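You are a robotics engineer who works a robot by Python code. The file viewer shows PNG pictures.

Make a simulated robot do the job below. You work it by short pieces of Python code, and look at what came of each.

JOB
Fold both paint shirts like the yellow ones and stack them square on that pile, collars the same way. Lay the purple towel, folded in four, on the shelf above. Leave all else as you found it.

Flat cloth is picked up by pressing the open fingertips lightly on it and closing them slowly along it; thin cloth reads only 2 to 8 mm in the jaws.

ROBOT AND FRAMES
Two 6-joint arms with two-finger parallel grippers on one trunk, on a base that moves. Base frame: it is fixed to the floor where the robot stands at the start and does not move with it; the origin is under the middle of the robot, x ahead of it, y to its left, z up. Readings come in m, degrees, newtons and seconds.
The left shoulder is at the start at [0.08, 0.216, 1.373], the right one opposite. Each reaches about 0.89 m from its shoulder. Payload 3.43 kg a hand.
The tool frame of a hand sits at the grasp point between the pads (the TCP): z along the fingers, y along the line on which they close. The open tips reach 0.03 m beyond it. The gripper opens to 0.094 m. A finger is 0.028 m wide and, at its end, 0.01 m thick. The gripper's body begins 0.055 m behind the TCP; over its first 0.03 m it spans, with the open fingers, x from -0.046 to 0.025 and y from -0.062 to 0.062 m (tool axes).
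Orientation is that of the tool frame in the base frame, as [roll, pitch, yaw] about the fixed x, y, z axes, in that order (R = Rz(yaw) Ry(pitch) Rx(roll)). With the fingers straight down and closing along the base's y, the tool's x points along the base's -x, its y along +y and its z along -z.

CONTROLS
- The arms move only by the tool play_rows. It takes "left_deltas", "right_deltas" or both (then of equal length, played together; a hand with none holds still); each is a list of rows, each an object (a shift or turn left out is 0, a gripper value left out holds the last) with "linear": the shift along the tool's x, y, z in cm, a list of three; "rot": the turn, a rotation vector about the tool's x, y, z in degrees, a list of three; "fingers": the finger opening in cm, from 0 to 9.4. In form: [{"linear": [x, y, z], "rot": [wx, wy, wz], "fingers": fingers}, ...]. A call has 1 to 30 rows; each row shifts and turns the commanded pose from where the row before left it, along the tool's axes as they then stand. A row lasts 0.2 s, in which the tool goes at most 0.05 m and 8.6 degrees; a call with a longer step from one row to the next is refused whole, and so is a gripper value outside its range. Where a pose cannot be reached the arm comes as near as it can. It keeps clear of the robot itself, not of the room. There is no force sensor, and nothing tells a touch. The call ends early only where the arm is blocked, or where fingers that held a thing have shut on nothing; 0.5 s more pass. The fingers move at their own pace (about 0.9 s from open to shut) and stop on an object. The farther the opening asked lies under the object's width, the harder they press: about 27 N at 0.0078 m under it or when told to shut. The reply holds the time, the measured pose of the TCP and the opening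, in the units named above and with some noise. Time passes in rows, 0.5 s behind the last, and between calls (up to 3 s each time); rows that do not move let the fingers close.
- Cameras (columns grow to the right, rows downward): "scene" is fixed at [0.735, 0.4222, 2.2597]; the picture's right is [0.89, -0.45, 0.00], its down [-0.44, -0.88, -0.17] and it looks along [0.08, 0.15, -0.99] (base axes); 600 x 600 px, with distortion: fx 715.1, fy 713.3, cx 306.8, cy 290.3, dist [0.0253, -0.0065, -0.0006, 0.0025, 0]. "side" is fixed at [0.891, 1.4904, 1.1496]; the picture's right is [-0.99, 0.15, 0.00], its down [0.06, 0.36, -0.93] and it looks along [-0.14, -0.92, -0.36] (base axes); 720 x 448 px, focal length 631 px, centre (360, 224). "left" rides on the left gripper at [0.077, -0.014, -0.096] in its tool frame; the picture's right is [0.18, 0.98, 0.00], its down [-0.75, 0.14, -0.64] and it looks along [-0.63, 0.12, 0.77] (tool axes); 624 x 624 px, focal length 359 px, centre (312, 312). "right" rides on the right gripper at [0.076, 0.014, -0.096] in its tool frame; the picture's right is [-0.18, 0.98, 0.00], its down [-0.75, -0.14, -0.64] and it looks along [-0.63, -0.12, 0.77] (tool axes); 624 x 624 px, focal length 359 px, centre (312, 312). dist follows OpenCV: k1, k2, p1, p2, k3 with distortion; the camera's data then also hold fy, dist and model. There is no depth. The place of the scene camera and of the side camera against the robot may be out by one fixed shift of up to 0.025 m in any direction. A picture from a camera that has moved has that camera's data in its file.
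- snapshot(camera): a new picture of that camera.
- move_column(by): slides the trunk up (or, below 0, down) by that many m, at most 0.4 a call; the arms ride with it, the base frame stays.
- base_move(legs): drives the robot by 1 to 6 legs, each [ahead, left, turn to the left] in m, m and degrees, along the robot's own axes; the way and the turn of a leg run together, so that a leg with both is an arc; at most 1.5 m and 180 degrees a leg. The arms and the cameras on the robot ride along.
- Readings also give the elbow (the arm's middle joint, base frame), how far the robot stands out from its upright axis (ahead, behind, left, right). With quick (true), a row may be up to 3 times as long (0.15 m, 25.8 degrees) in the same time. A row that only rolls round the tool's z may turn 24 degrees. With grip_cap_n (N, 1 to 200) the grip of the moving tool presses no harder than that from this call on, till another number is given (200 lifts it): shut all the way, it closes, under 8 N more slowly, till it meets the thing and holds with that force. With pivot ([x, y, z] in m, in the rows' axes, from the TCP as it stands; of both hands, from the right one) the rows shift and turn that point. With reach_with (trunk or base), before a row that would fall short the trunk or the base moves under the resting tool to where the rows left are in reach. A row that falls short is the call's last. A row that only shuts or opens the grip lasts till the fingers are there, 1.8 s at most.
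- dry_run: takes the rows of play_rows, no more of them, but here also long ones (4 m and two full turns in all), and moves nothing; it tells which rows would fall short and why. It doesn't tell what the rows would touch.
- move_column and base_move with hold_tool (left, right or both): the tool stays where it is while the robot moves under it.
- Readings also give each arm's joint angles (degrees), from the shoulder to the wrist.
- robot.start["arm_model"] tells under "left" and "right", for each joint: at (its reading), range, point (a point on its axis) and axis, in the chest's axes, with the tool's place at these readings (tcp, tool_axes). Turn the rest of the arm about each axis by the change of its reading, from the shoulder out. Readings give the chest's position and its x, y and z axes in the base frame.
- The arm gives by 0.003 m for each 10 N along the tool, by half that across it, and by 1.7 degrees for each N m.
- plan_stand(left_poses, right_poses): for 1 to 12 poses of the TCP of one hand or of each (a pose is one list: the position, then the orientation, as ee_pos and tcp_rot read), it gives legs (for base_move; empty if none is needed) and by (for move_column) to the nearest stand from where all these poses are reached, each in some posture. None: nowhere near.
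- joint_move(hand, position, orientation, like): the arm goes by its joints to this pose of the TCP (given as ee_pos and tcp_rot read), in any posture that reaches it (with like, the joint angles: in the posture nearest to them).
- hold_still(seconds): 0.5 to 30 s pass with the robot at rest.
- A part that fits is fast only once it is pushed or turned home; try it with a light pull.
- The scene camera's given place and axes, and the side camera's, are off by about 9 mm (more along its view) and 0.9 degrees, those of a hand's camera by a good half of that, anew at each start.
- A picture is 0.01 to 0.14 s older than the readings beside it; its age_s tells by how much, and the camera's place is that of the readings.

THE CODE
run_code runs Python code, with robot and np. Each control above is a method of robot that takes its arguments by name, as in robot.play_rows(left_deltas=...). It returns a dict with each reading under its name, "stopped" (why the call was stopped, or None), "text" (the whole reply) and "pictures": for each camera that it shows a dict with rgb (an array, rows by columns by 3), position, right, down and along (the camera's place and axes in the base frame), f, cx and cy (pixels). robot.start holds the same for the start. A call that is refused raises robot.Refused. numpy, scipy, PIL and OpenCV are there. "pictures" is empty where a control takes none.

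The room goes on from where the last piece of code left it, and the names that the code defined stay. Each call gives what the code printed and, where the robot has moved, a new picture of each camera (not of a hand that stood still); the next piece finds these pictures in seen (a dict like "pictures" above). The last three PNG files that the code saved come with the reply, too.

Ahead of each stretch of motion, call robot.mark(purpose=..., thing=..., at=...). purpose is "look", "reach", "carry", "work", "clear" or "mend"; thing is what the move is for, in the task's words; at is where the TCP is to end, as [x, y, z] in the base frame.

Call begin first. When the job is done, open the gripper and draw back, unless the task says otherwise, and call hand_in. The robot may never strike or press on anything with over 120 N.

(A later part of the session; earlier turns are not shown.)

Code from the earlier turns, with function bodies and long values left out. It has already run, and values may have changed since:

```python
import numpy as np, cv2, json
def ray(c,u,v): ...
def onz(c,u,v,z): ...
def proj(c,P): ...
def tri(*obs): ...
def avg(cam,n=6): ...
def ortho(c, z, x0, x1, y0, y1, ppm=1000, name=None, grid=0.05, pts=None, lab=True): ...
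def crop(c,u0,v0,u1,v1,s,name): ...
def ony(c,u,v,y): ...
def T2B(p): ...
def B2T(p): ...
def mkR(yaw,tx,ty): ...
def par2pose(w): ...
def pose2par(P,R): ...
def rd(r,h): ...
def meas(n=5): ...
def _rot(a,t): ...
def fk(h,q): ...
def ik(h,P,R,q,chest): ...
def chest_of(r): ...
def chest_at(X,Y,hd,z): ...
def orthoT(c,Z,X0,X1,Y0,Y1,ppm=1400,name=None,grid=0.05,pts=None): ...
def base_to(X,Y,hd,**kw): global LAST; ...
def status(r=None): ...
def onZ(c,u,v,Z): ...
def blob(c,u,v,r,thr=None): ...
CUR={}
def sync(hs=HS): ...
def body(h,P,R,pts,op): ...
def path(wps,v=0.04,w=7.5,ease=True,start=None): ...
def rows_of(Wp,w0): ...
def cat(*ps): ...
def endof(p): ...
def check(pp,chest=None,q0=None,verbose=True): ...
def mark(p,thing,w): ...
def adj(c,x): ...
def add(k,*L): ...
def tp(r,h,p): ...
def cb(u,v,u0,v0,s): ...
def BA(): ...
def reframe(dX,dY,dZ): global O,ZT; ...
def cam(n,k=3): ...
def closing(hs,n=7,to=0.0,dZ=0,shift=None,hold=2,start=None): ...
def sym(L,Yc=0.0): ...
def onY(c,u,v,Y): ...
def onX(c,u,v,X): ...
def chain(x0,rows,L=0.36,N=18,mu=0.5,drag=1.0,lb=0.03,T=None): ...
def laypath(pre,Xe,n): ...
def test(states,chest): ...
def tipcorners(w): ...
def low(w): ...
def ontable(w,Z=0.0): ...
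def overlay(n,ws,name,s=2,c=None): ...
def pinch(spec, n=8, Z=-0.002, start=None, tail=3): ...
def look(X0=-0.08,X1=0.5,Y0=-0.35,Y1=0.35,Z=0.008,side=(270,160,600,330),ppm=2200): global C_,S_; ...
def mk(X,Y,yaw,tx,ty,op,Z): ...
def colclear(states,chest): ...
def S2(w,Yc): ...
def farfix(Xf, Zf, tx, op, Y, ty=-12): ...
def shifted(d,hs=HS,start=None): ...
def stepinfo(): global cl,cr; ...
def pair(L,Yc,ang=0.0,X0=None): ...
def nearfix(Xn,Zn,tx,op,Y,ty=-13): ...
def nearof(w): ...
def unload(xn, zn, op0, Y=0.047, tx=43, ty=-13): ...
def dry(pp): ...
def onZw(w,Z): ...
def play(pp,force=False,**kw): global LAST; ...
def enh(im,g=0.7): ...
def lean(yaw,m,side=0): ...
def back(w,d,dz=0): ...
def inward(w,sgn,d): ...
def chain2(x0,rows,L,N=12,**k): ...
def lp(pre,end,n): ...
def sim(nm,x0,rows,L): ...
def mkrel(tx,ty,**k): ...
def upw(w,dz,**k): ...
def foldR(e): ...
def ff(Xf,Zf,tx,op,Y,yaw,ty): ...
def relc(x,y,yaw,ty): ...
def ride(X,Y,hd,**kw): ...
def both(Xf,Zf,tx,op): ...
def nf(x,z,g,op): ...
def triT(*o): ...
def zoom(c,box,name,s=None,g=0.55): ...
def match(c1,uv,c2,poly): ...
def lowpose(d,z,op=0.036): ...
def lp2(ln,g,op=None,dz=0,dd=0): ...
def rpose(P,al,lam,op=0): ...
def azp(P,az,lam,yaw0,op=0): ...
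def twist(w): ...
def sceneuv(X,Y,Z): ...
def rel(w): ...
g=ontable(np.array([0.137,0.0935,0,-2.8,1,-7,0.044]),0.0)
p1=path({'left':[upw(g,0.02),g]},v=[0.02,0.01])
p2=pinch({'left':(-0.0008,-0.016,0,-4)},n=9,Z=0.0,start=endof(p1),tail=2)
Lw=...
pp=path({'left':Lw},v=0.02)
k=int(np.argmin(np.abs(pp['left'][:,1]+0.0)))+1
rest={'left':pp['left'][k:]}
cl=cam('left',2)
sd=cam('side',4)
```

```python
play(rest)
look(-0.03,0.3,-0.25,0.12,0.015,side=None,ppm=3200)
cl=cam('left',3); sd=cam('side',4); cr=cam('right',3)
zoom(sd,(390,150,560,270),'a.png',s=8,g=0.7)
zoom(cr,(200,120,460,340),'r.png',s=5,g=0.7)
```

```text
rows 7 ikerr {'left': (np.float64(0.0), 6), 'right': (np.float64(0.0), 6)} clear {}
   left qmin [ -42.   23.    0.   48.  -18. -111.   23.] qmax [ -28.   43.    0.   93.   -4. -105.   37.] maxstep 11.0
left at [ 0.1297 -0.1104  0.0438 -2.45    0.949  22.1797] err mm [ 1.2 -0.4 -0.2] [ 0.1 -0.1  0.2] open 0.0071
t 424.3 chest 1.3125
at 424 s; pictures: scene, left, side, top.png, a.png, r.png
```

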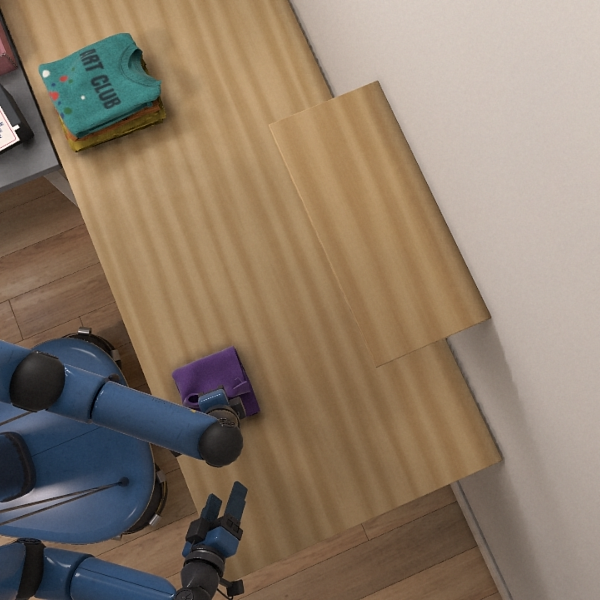

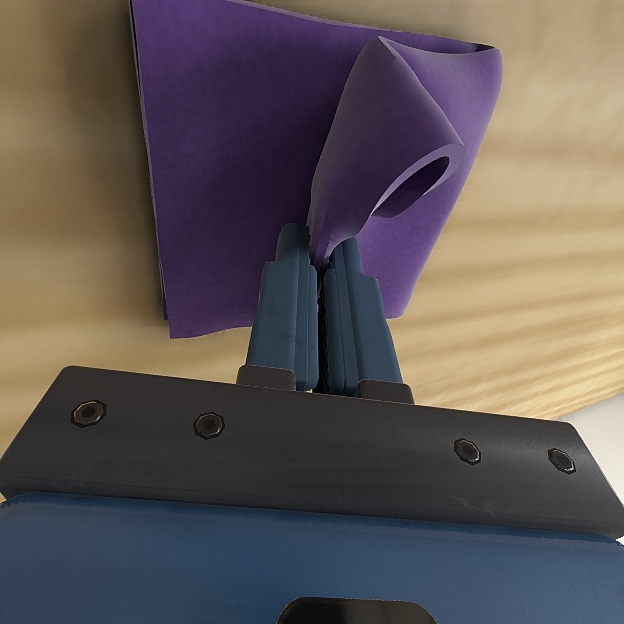

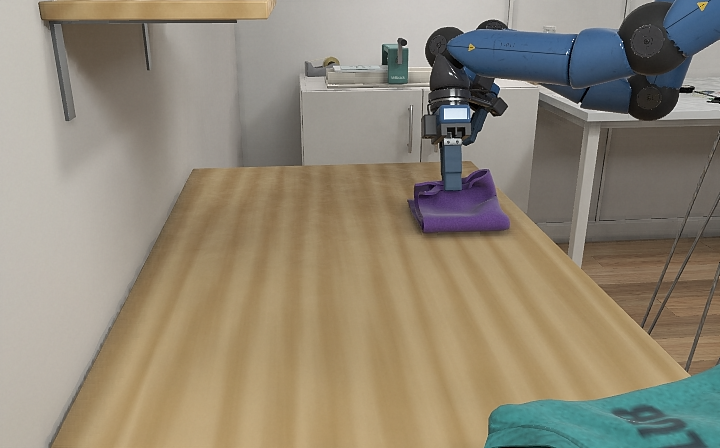

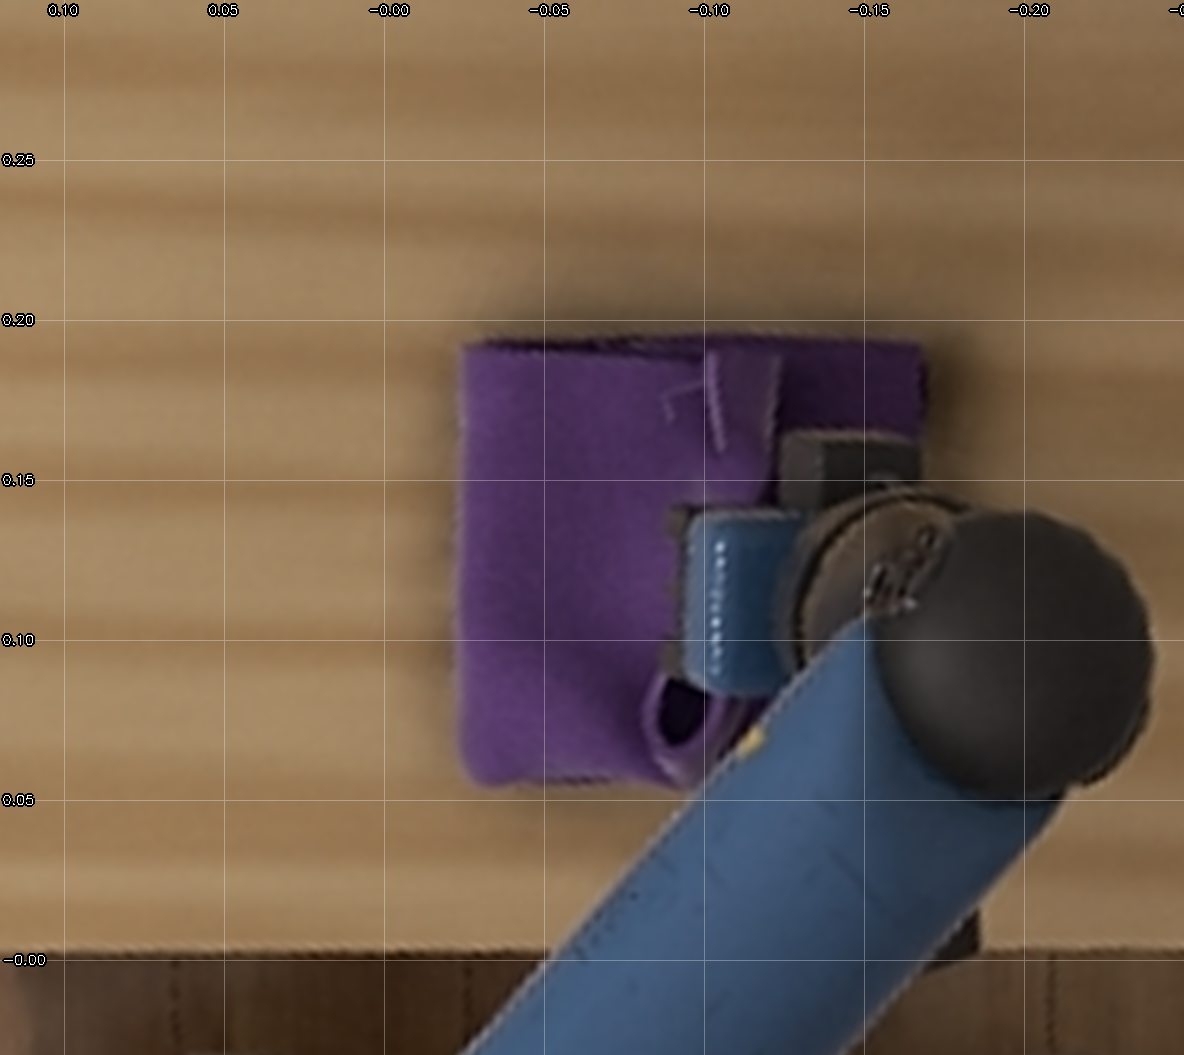

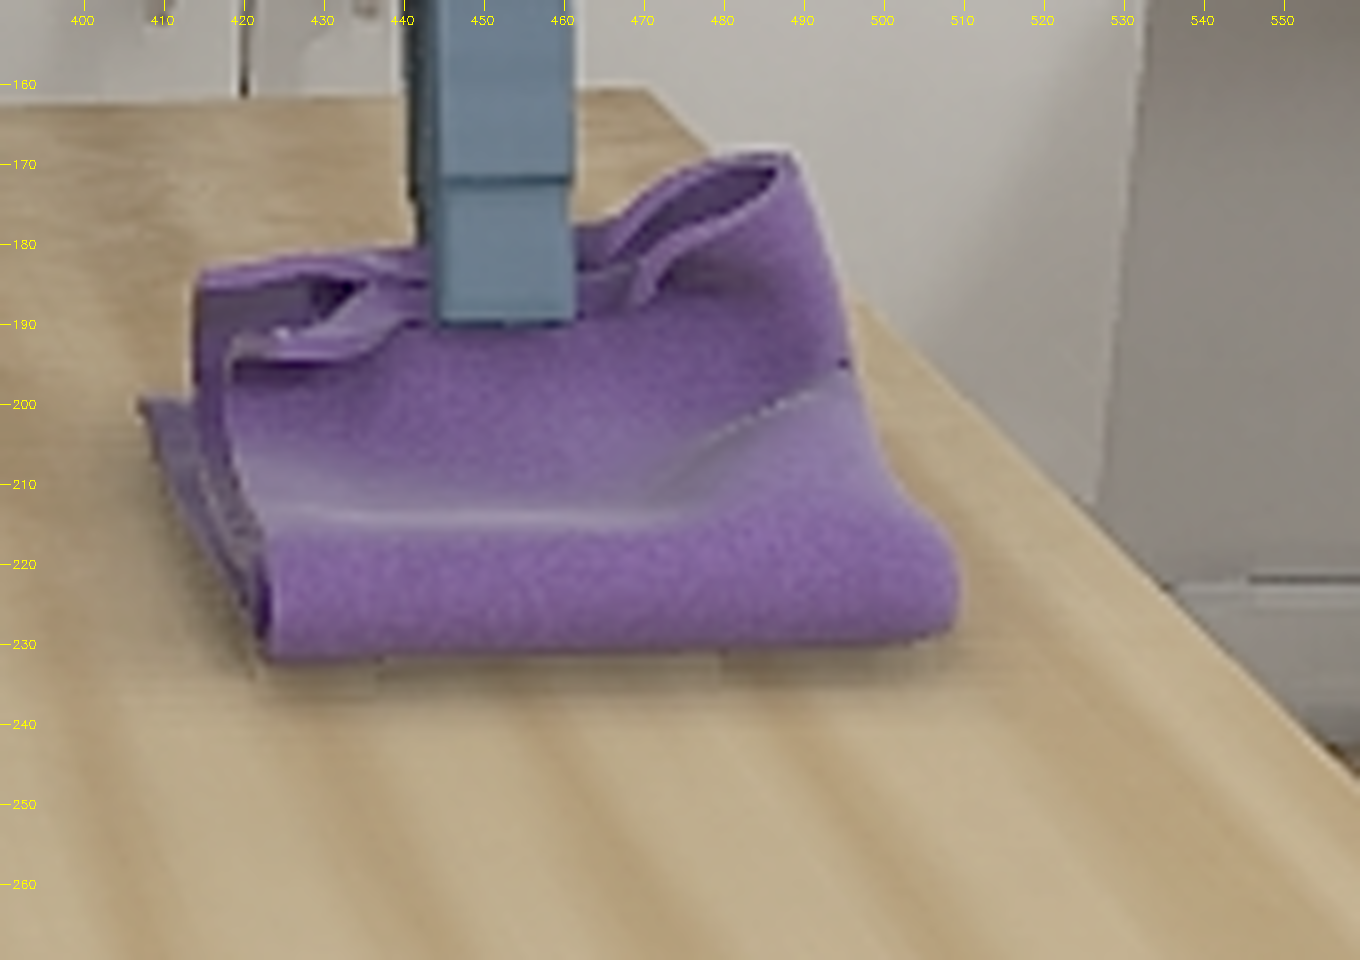

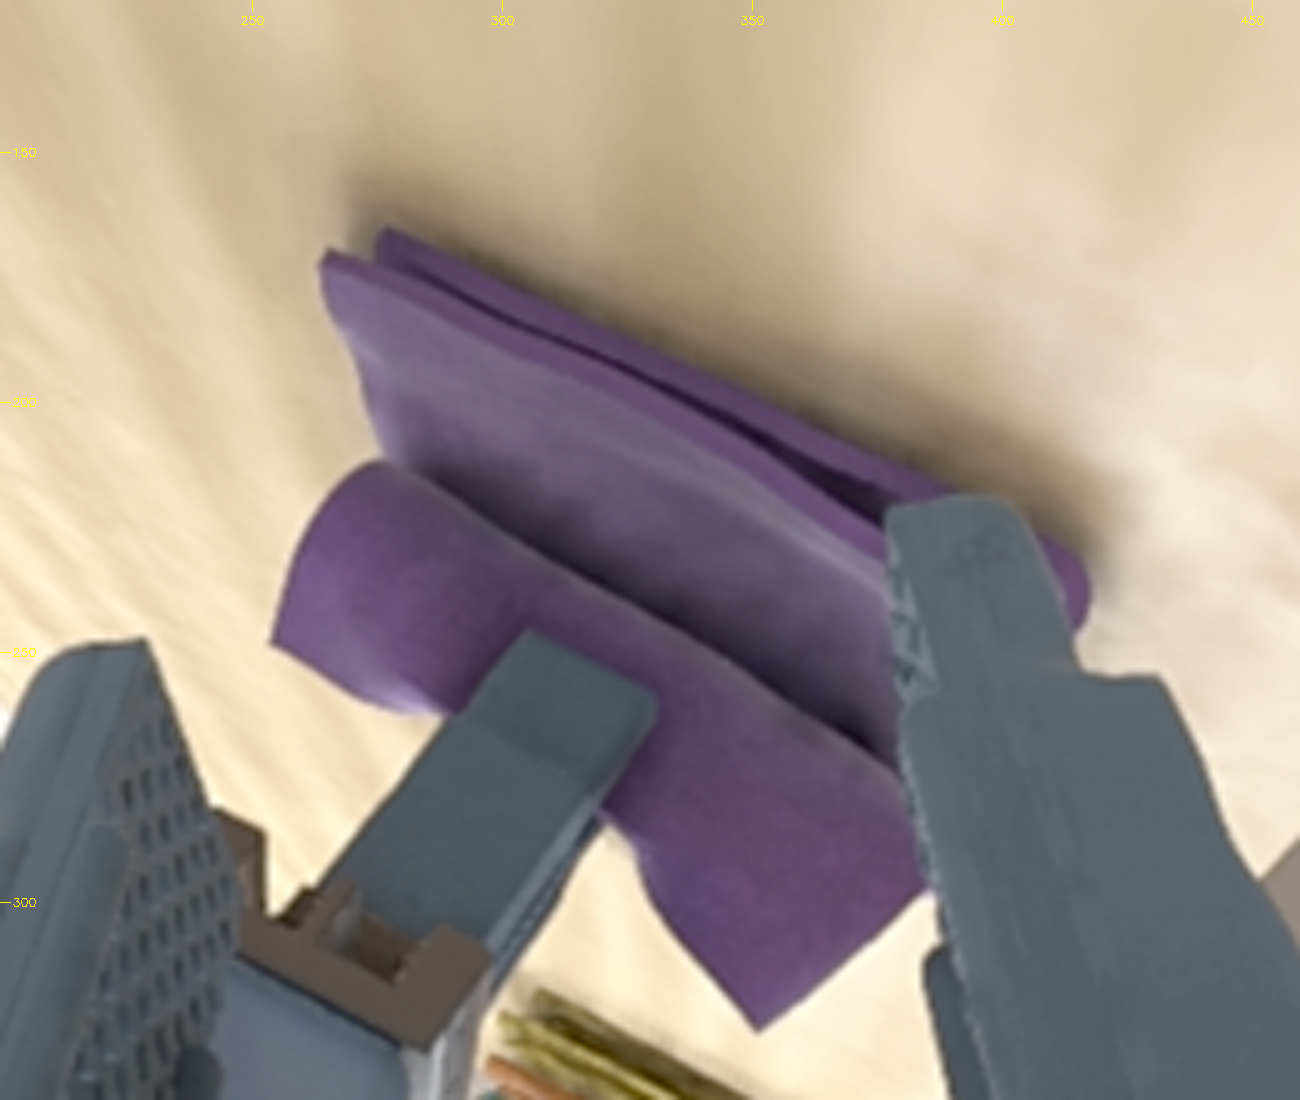

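```python
p1=path({'left':[[0.128,-0.1255,0.039,-2.5,1,22,0]]},v=0.008)
play_ok=check(p1)
mark('work','purple towel',p1['left'][-1])
play(p1)
cs=cam('scene',5); orthoT(cs,0.015,-0.03,0.3,-0.25,0.12,3200,'top.png')
w=CUR['left'].copy()
A={'left':np.array([[w[0],w[1]-0.001,0.038,-2.5,1,22,0.018],[w[0],w[1]-0.004,0.038,-2.5,1,21,0.028]])}
B=path({'left':[[0.1275,-0.140,0.036,-2.5,1,19,0.032],[0.126,-0.182,0.034,-2.5,2,10,0.032],[0.12,-0.185,0.07,-2.5,8,6,0.032]]},v=[0.01,0.016,0.03],start=endof(A))
rel2=cat(A,B); check(rel2)
for x in rel2['left']: t=tipcorners(x); print(x[[1,2,5]].round(3),t[:4,2].min().round(3),t[4:,2].min().round(3))
```

```text
rows 4 ikerr {'left': (np.float64(0.0002), 2), 'right': (np.float64(0.0), 3)} clear {'arms': (0.045, 3)}
   left qmin [ -43.   43.    0.   42.  -17. -104.   37.] qmax [ -42.   46.    0.   47.  -17. -102.   39.] maxstep 2.0
rows 4 ikerr {'left': (np.float64(0.0002), 2), 'right': (np.float64(0.0), 3)} clear {'arms': (0.045, 3)}
   left qmin [ -43.   43.    0.   42.  -17. -104.   37.] qmax [ -42.   46.    0.   47.  -17. -102.   39.] maxstep 2.0
left at [ 0.1291 -0.1254  0.0384 -2.4694  0.8455 21.984 ] err mm [ 1.1  0.1 -0.6] [ 0.  -0.2 -0. ] open 0.0071
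t 425.3 chest 1.3125
rows 8 ikerr {'left': (np.float64(0.0001), 6), 'right': (np.float64(0.0), 7)} clear {'arms': (0.013, 5)}
   left qmin [ -45.   38.    0.   40.  -17. -101.   39.] qmax [-43.  47.   0.  64.  -9. -94.  41.] maxstep 13.0
[-0.126  0.038 22.   ] 0.031 0.042
[-0.13   0.038 21.   ] 0.03 0.043
[-0.134  0.037 20.2  ] 0.029 0.043
[-0.146  0.036 17.925] 0.028 0.041
[-0.165  0.035 14.553] 0.028 0.039
[-0.18   0.034 10.882] 0.029 0.037
[-0.184  0.05   7.597] 0.046 0.052
[-0.185  0.07   6.   ] 0.066 0.07
at 425 s; pictures: scene, left, side, top.png
```

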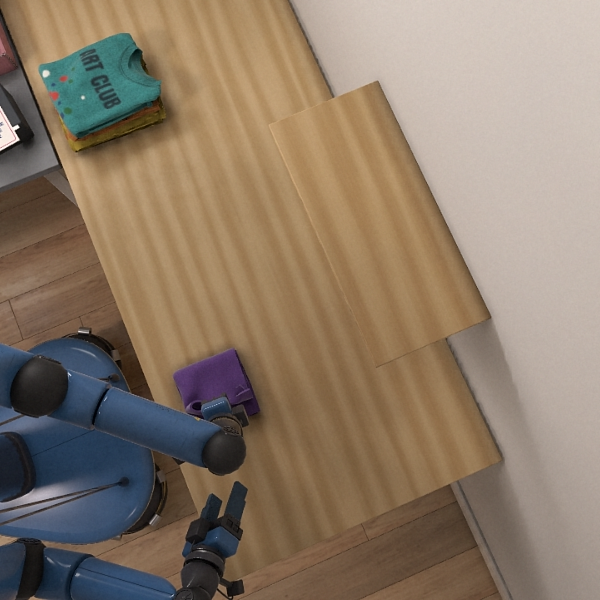

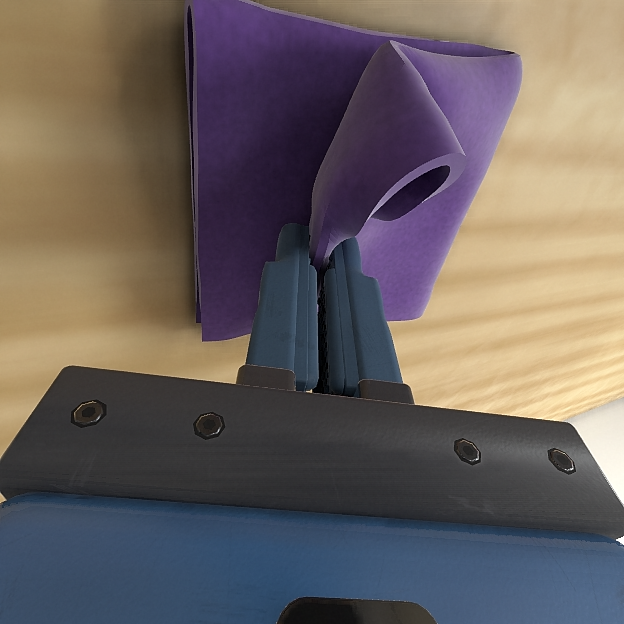

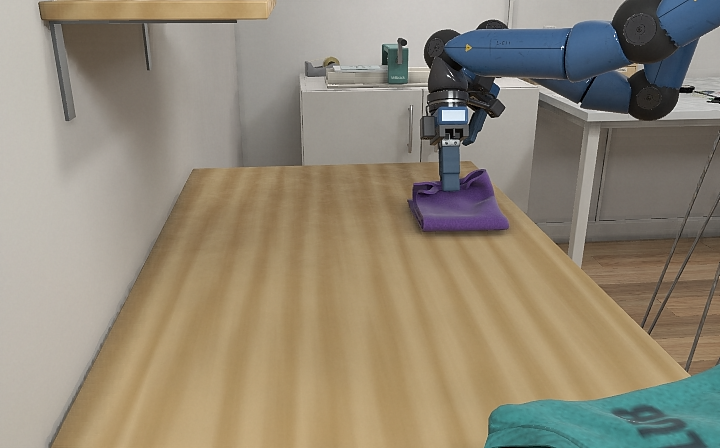

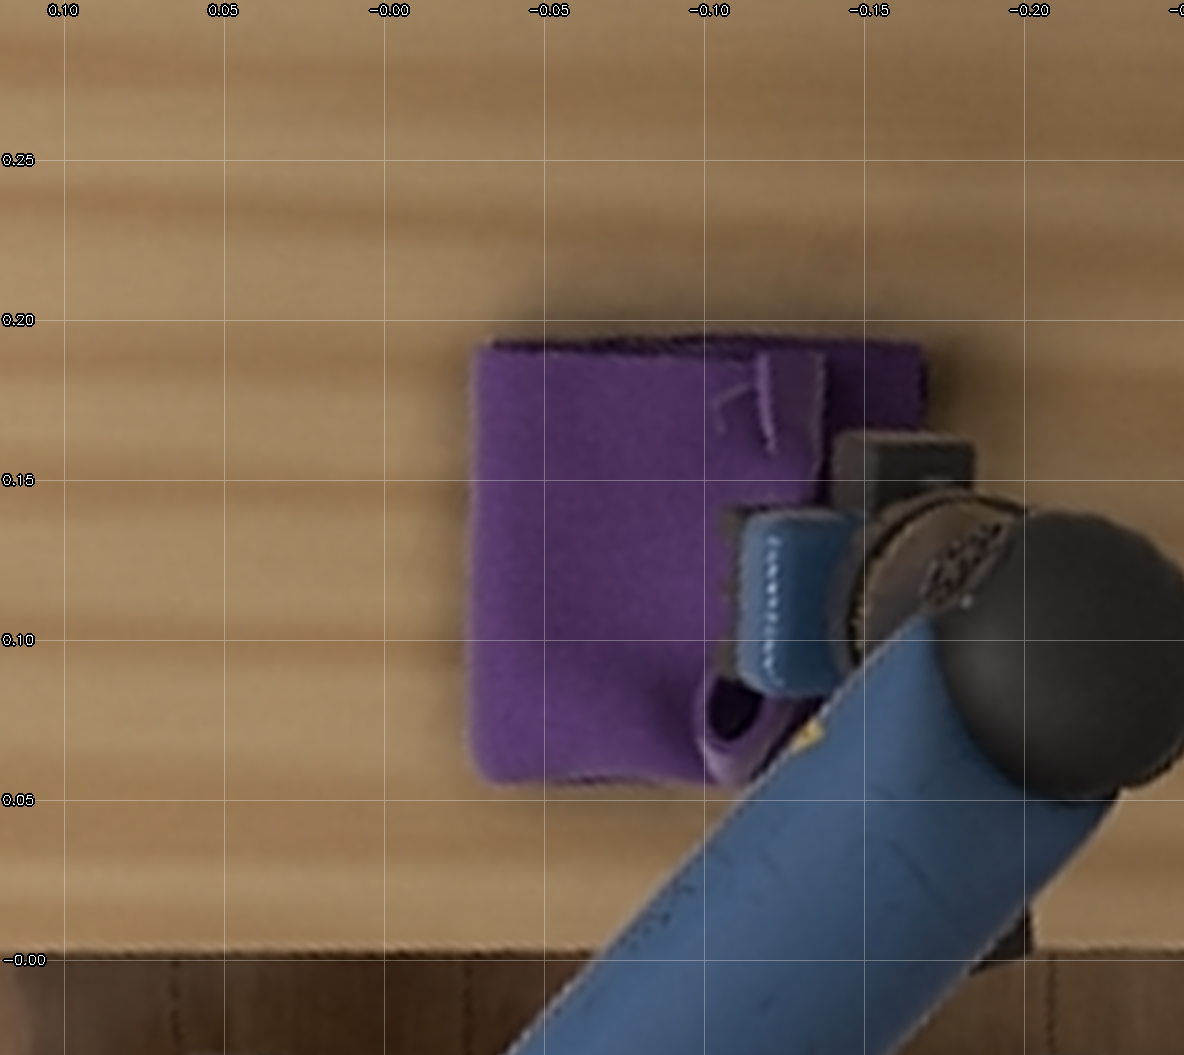

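```python
B=path({'left':[[0.1275,-0.140,0.036,-2.5,1,17,0.032],[0.1265,-0.174,0.033,-2.5,1,6,0.032]]},v=[0.01,0.014],start=endof(A))
rel2=cat(A,B); check(rel2)
mark('clear','purple towel',rel2['left'][-1])
play(rel2)
cs=cam('scene',5); orthoT(cs,0.015,-0.03,0.3,-0.25,0.12,3200,'top.png')
cl=cam('left',3); sd=cam('side',4); cr=cam('right',3)
zoom(sd,(390,150,560,270),'a.png',s=8,g=0.7)
zoom(cr,(200,120,460,340),'r.png',s=5,g=0.7)
```

```text
rows 7 ikerr {'left': (np.float64(0.0002), 6), 'right': (np.float64(0.0), 6)} clear {'arms': (0.028, 6)}
   left qmin [ -43.   42.    0.   41.  -17. -101.   39.] qmax [-42.  46.   0.  50.  -5. -96.  39.] maxstep 3.0
rows 7 ikerr {'left': (np.float64(0.0002), 6), 'right': (np.float64(0.0), 6)} clear {'arms': (0.028, 6)}
   left qmin [ -43.   42.    0.   41.  -17. -101.   39.] qmax [-42.  46.   0.  50.  -5. -96.  39.] maxstep 3.0
left at [ 0.1274 -0.1739  0.0328 -2.4133  0.9533  5.9649] err mm [ 0.9  0.1 -0.2] [ 0.1 -0.  -0. ] open 0.0317
t 427.1 chest 1.3125
at 427 s; pictures: scene, left, side, top.png, a.png, r.png
```

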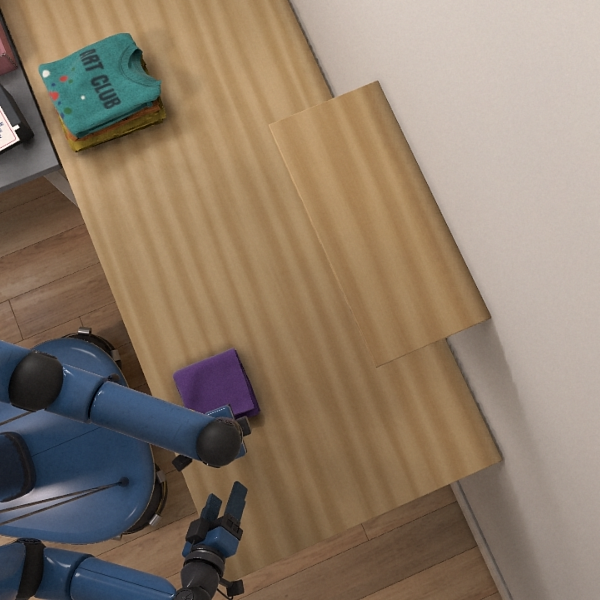

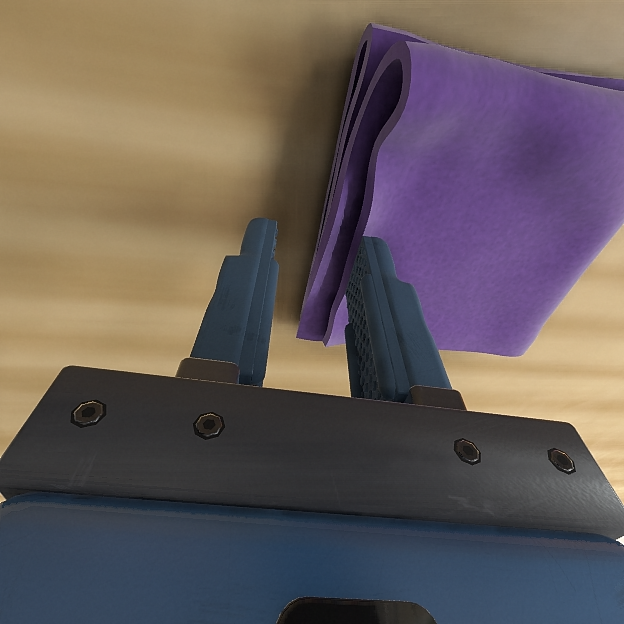

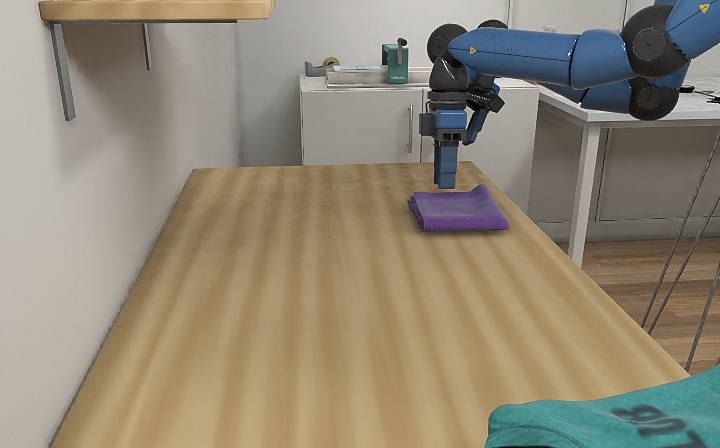

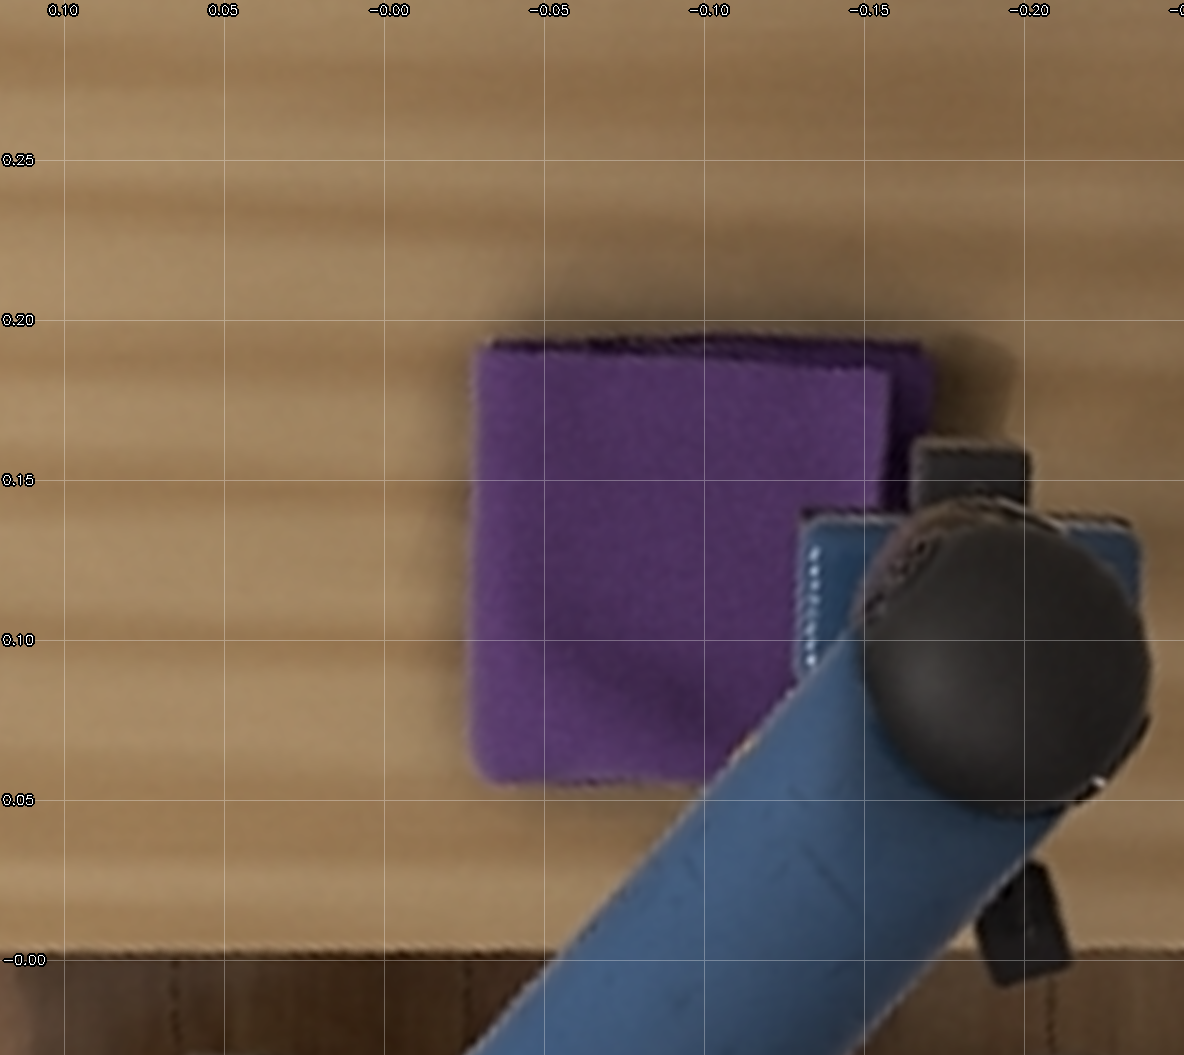

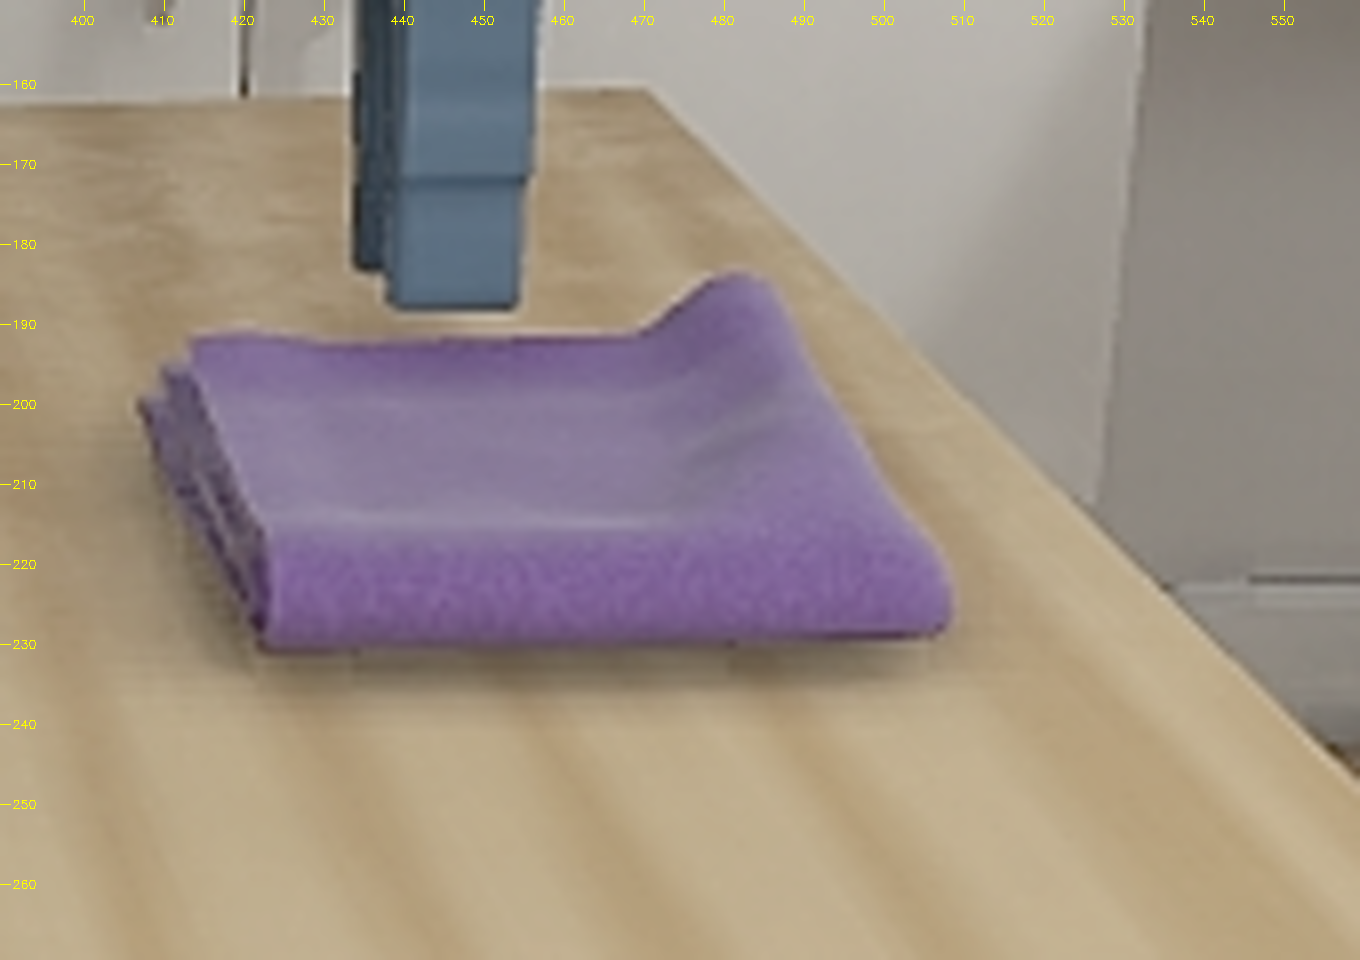

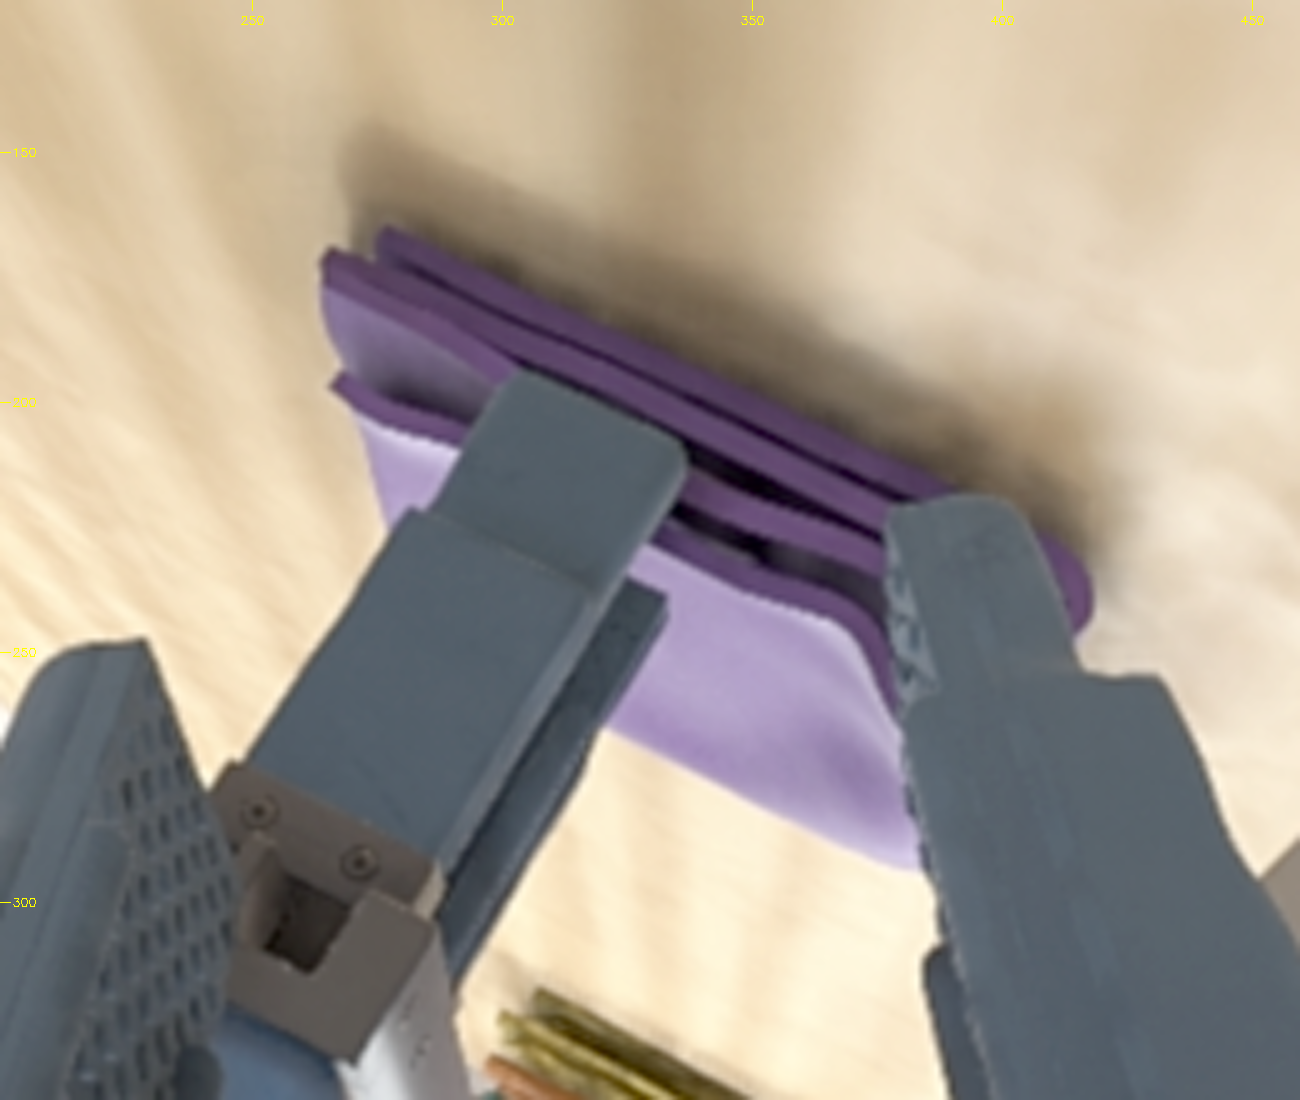

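```python
Yp=-0.097; yw=88.5
above=ff(0.095,0.05,3,0.075,Yp,yw,0)
Lw=[[0.125,-0.160,0.072,-2.5,6,3,0.036],[0.115,-0.02,0.115,-6,16,-4,0.045],[0.10,0.12,0.14,-12,24,-4,0.05],[0.09,0.22,0.15,-15,28,0,0.05]]
Rw=[list(CUR['right']),[0.078,-0.245,0.095,101,22,29,0.064],[0.066,-0.155,0.08,93,11,11,0.072],list(above)]
pp=path({'left':Lw,'right':Rw},v=0.042,w=8)
# the rest of the pick, for testing only
press=ff(0.095,0.0125,2,0.075,Yp,yw,0)
sl=[ff(0.070,0.0125,3,0.075,Yp,yw,0),ff(0.04,0.0125,7,0.075,Yp,yw,0),ff(0.003,0.0135,16,0.075,Yp,yw,0)]
p2=path({'right':[press]+sl},v=0.012,start=endof(pp))
_,_,q=check(pp); 
old=dict(CUR); CUR['left']=pp['left'][-1]; check(p2,q0=q); CUR.update(old)
for x in p2['right']: t=tipcorners(x); print(x[[0,2,4]].round(3),t[:4,[0,2]].min(0).round(4),t[:4,0].max().round(4),'|',t[4:,[0,2]].min(0).round(4),t[4:,0].max().round(4))
```

```text
rows 12 ikerr {'left': (np.float64(0.0001), 0), 'right': (np.float64(0.0), 11)} clear {'arms': (0.038, 0)}
   left qmin [ -42.    0.    0.   61.   -7. -108.  -19.] qmax [   5.   39.    0.  132.    2. -100.   38.] maxstep 14.0
   right qmin [ -21.   -1.    0.  108.   -1. -113. -122.] qmax [  32.    8.    0.  121.   48. -102.  -68.] maxstep 9.0
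rows 12 ikerr {'left': (np.float64(0.0), 11), 'right': (np.float64(0.0002), 2)} clear {}
   right qmin [ -32.  -14.    0.  102.   -9. -112.  -68.] qmax [-21.   8.   0. 121.  -1. -93. -58.] maxstep 4.0
[0.058 0.039 2.656] [0.0957 0.0409] 0.1043 | [0.0108 0.0369] 0.0194
[0.058 0.024 2.215] [0.0957 0.0251] 0.1043 | [0.0108 0.0218] 0.0194
[0.058 0.014 2.028] [0.0957 0.015 ] 0.1043 | [0.0107 0.012 ] 0.0194
[0.056 0.011 2.033] [0.0946 0.0124] 0.1032 | [0.0096 0.0094] 0.0183
[0.044 0.011 2.454] [0.0824 0.0124] 0.0911 | [-0.0025  0.0088] 0.0062
[0.03  0.01  3.143] [0.0685 0.0125] 0.0772 | [-0.0163  0.0079] -0.0076
[0.019 0.01  4.412] [0.0569 0.0125] 0.0655 | [-0.0278  0.006 ] -0.0192
[0.007 0.008 6.224] [0.0452 0.0125] 0.0538 | [-0.0393  0.0033] -0.0306
[-0.004  0.007  8.343] [0.0335 0.0127] 0.0421 | [-0.0506  0.0004] -0.042
[-0.016  0.006 11.031] [0.0217 0.013 ] 0.0302 | [-0.0617 -0.0033] -0.0532
[-0.027  0.004 14.235] [0.0097 0.0134] 0.0181 | [-0.0727 -0.0075] -0.0643
[-0.033  0.003 16.   ] [0.0036 0.0137] 0.012 | [-0.0781 -0.0097] -0.0697
at 427 s; pictures: none, as the robot has not moved
```

```python
pa=path({'left':Lw+[Lw[-1]],'right':Rw+[list(press)]},v=[0.042,0.042,0.042,0.036,0.013],w=8)
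mark('reach','purple towel, folded',press)
play(pa)
pb=path({'right':[sl[0]]},v=0.009)
mark('carry','purple towel, folded',sl[-1])
play(pb)
cs=cam('scene',5); orthoT(cs,0.015,-0.08,0.25,-0.25,0.12,3200,'top.png')
sd=cam('side',4); cr=cam('right',3)
zoom(sd,(400,150,570,270),'a.png',s=8,g=0.7)
```

```text
rows 15 ikerr {'left': (np.float64(0.0001), 0), 'right': (np.float64(0.0001), 7)} clear {'arms': (0.039, 0)}
   left qmin [ -42.    0.    0.   61.   -7. -108.  -19.] qmax [   5.   39.    0.  132.    2. -100.   38.] maxstep 15.0
   right qmin [ -21.   -1.    0.  102.   -1. -113. -122.] qmax [  32.    8.    0.  121.   48. -102.  -68.] maxstep 9.0
left at [  0.0899   0.2197   0.1499 -14.9917  28.0924  -0.1565] err mm [-0.1 -0.3 -0.1] [ 0.   0.1 -0.2] open 0.0487
right at [ 0.0583 -0.097   0.0119 88.3477  2.6018  0.025 ] err mm [0.8 0.  0.7] [-0.2  0.6  0. ] open 0.0754
t 430.5 chest 1.3126
rows 4 ikerr {'left': (np.float64(0.0), 3), 'right': (np.float64(0.0001), 2)} clear {}
   right qmin [ -22.    3.    0.  103.   -1. -107.  -68.] qmax [ -21.    6.    0.  107.   -1. -107.  -67.] maxstep 2.0
right at [ 0.0341 -0.0967  0.0114 88.3442  3.3044  0.1047] err mm [1.6 0.3 0.9] [-0.2  0.3  0.1] open 0.0756
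t 431.6 chest 1.3125
at 432 s; pictures: scene, right, left, side, top.png, a.png
```

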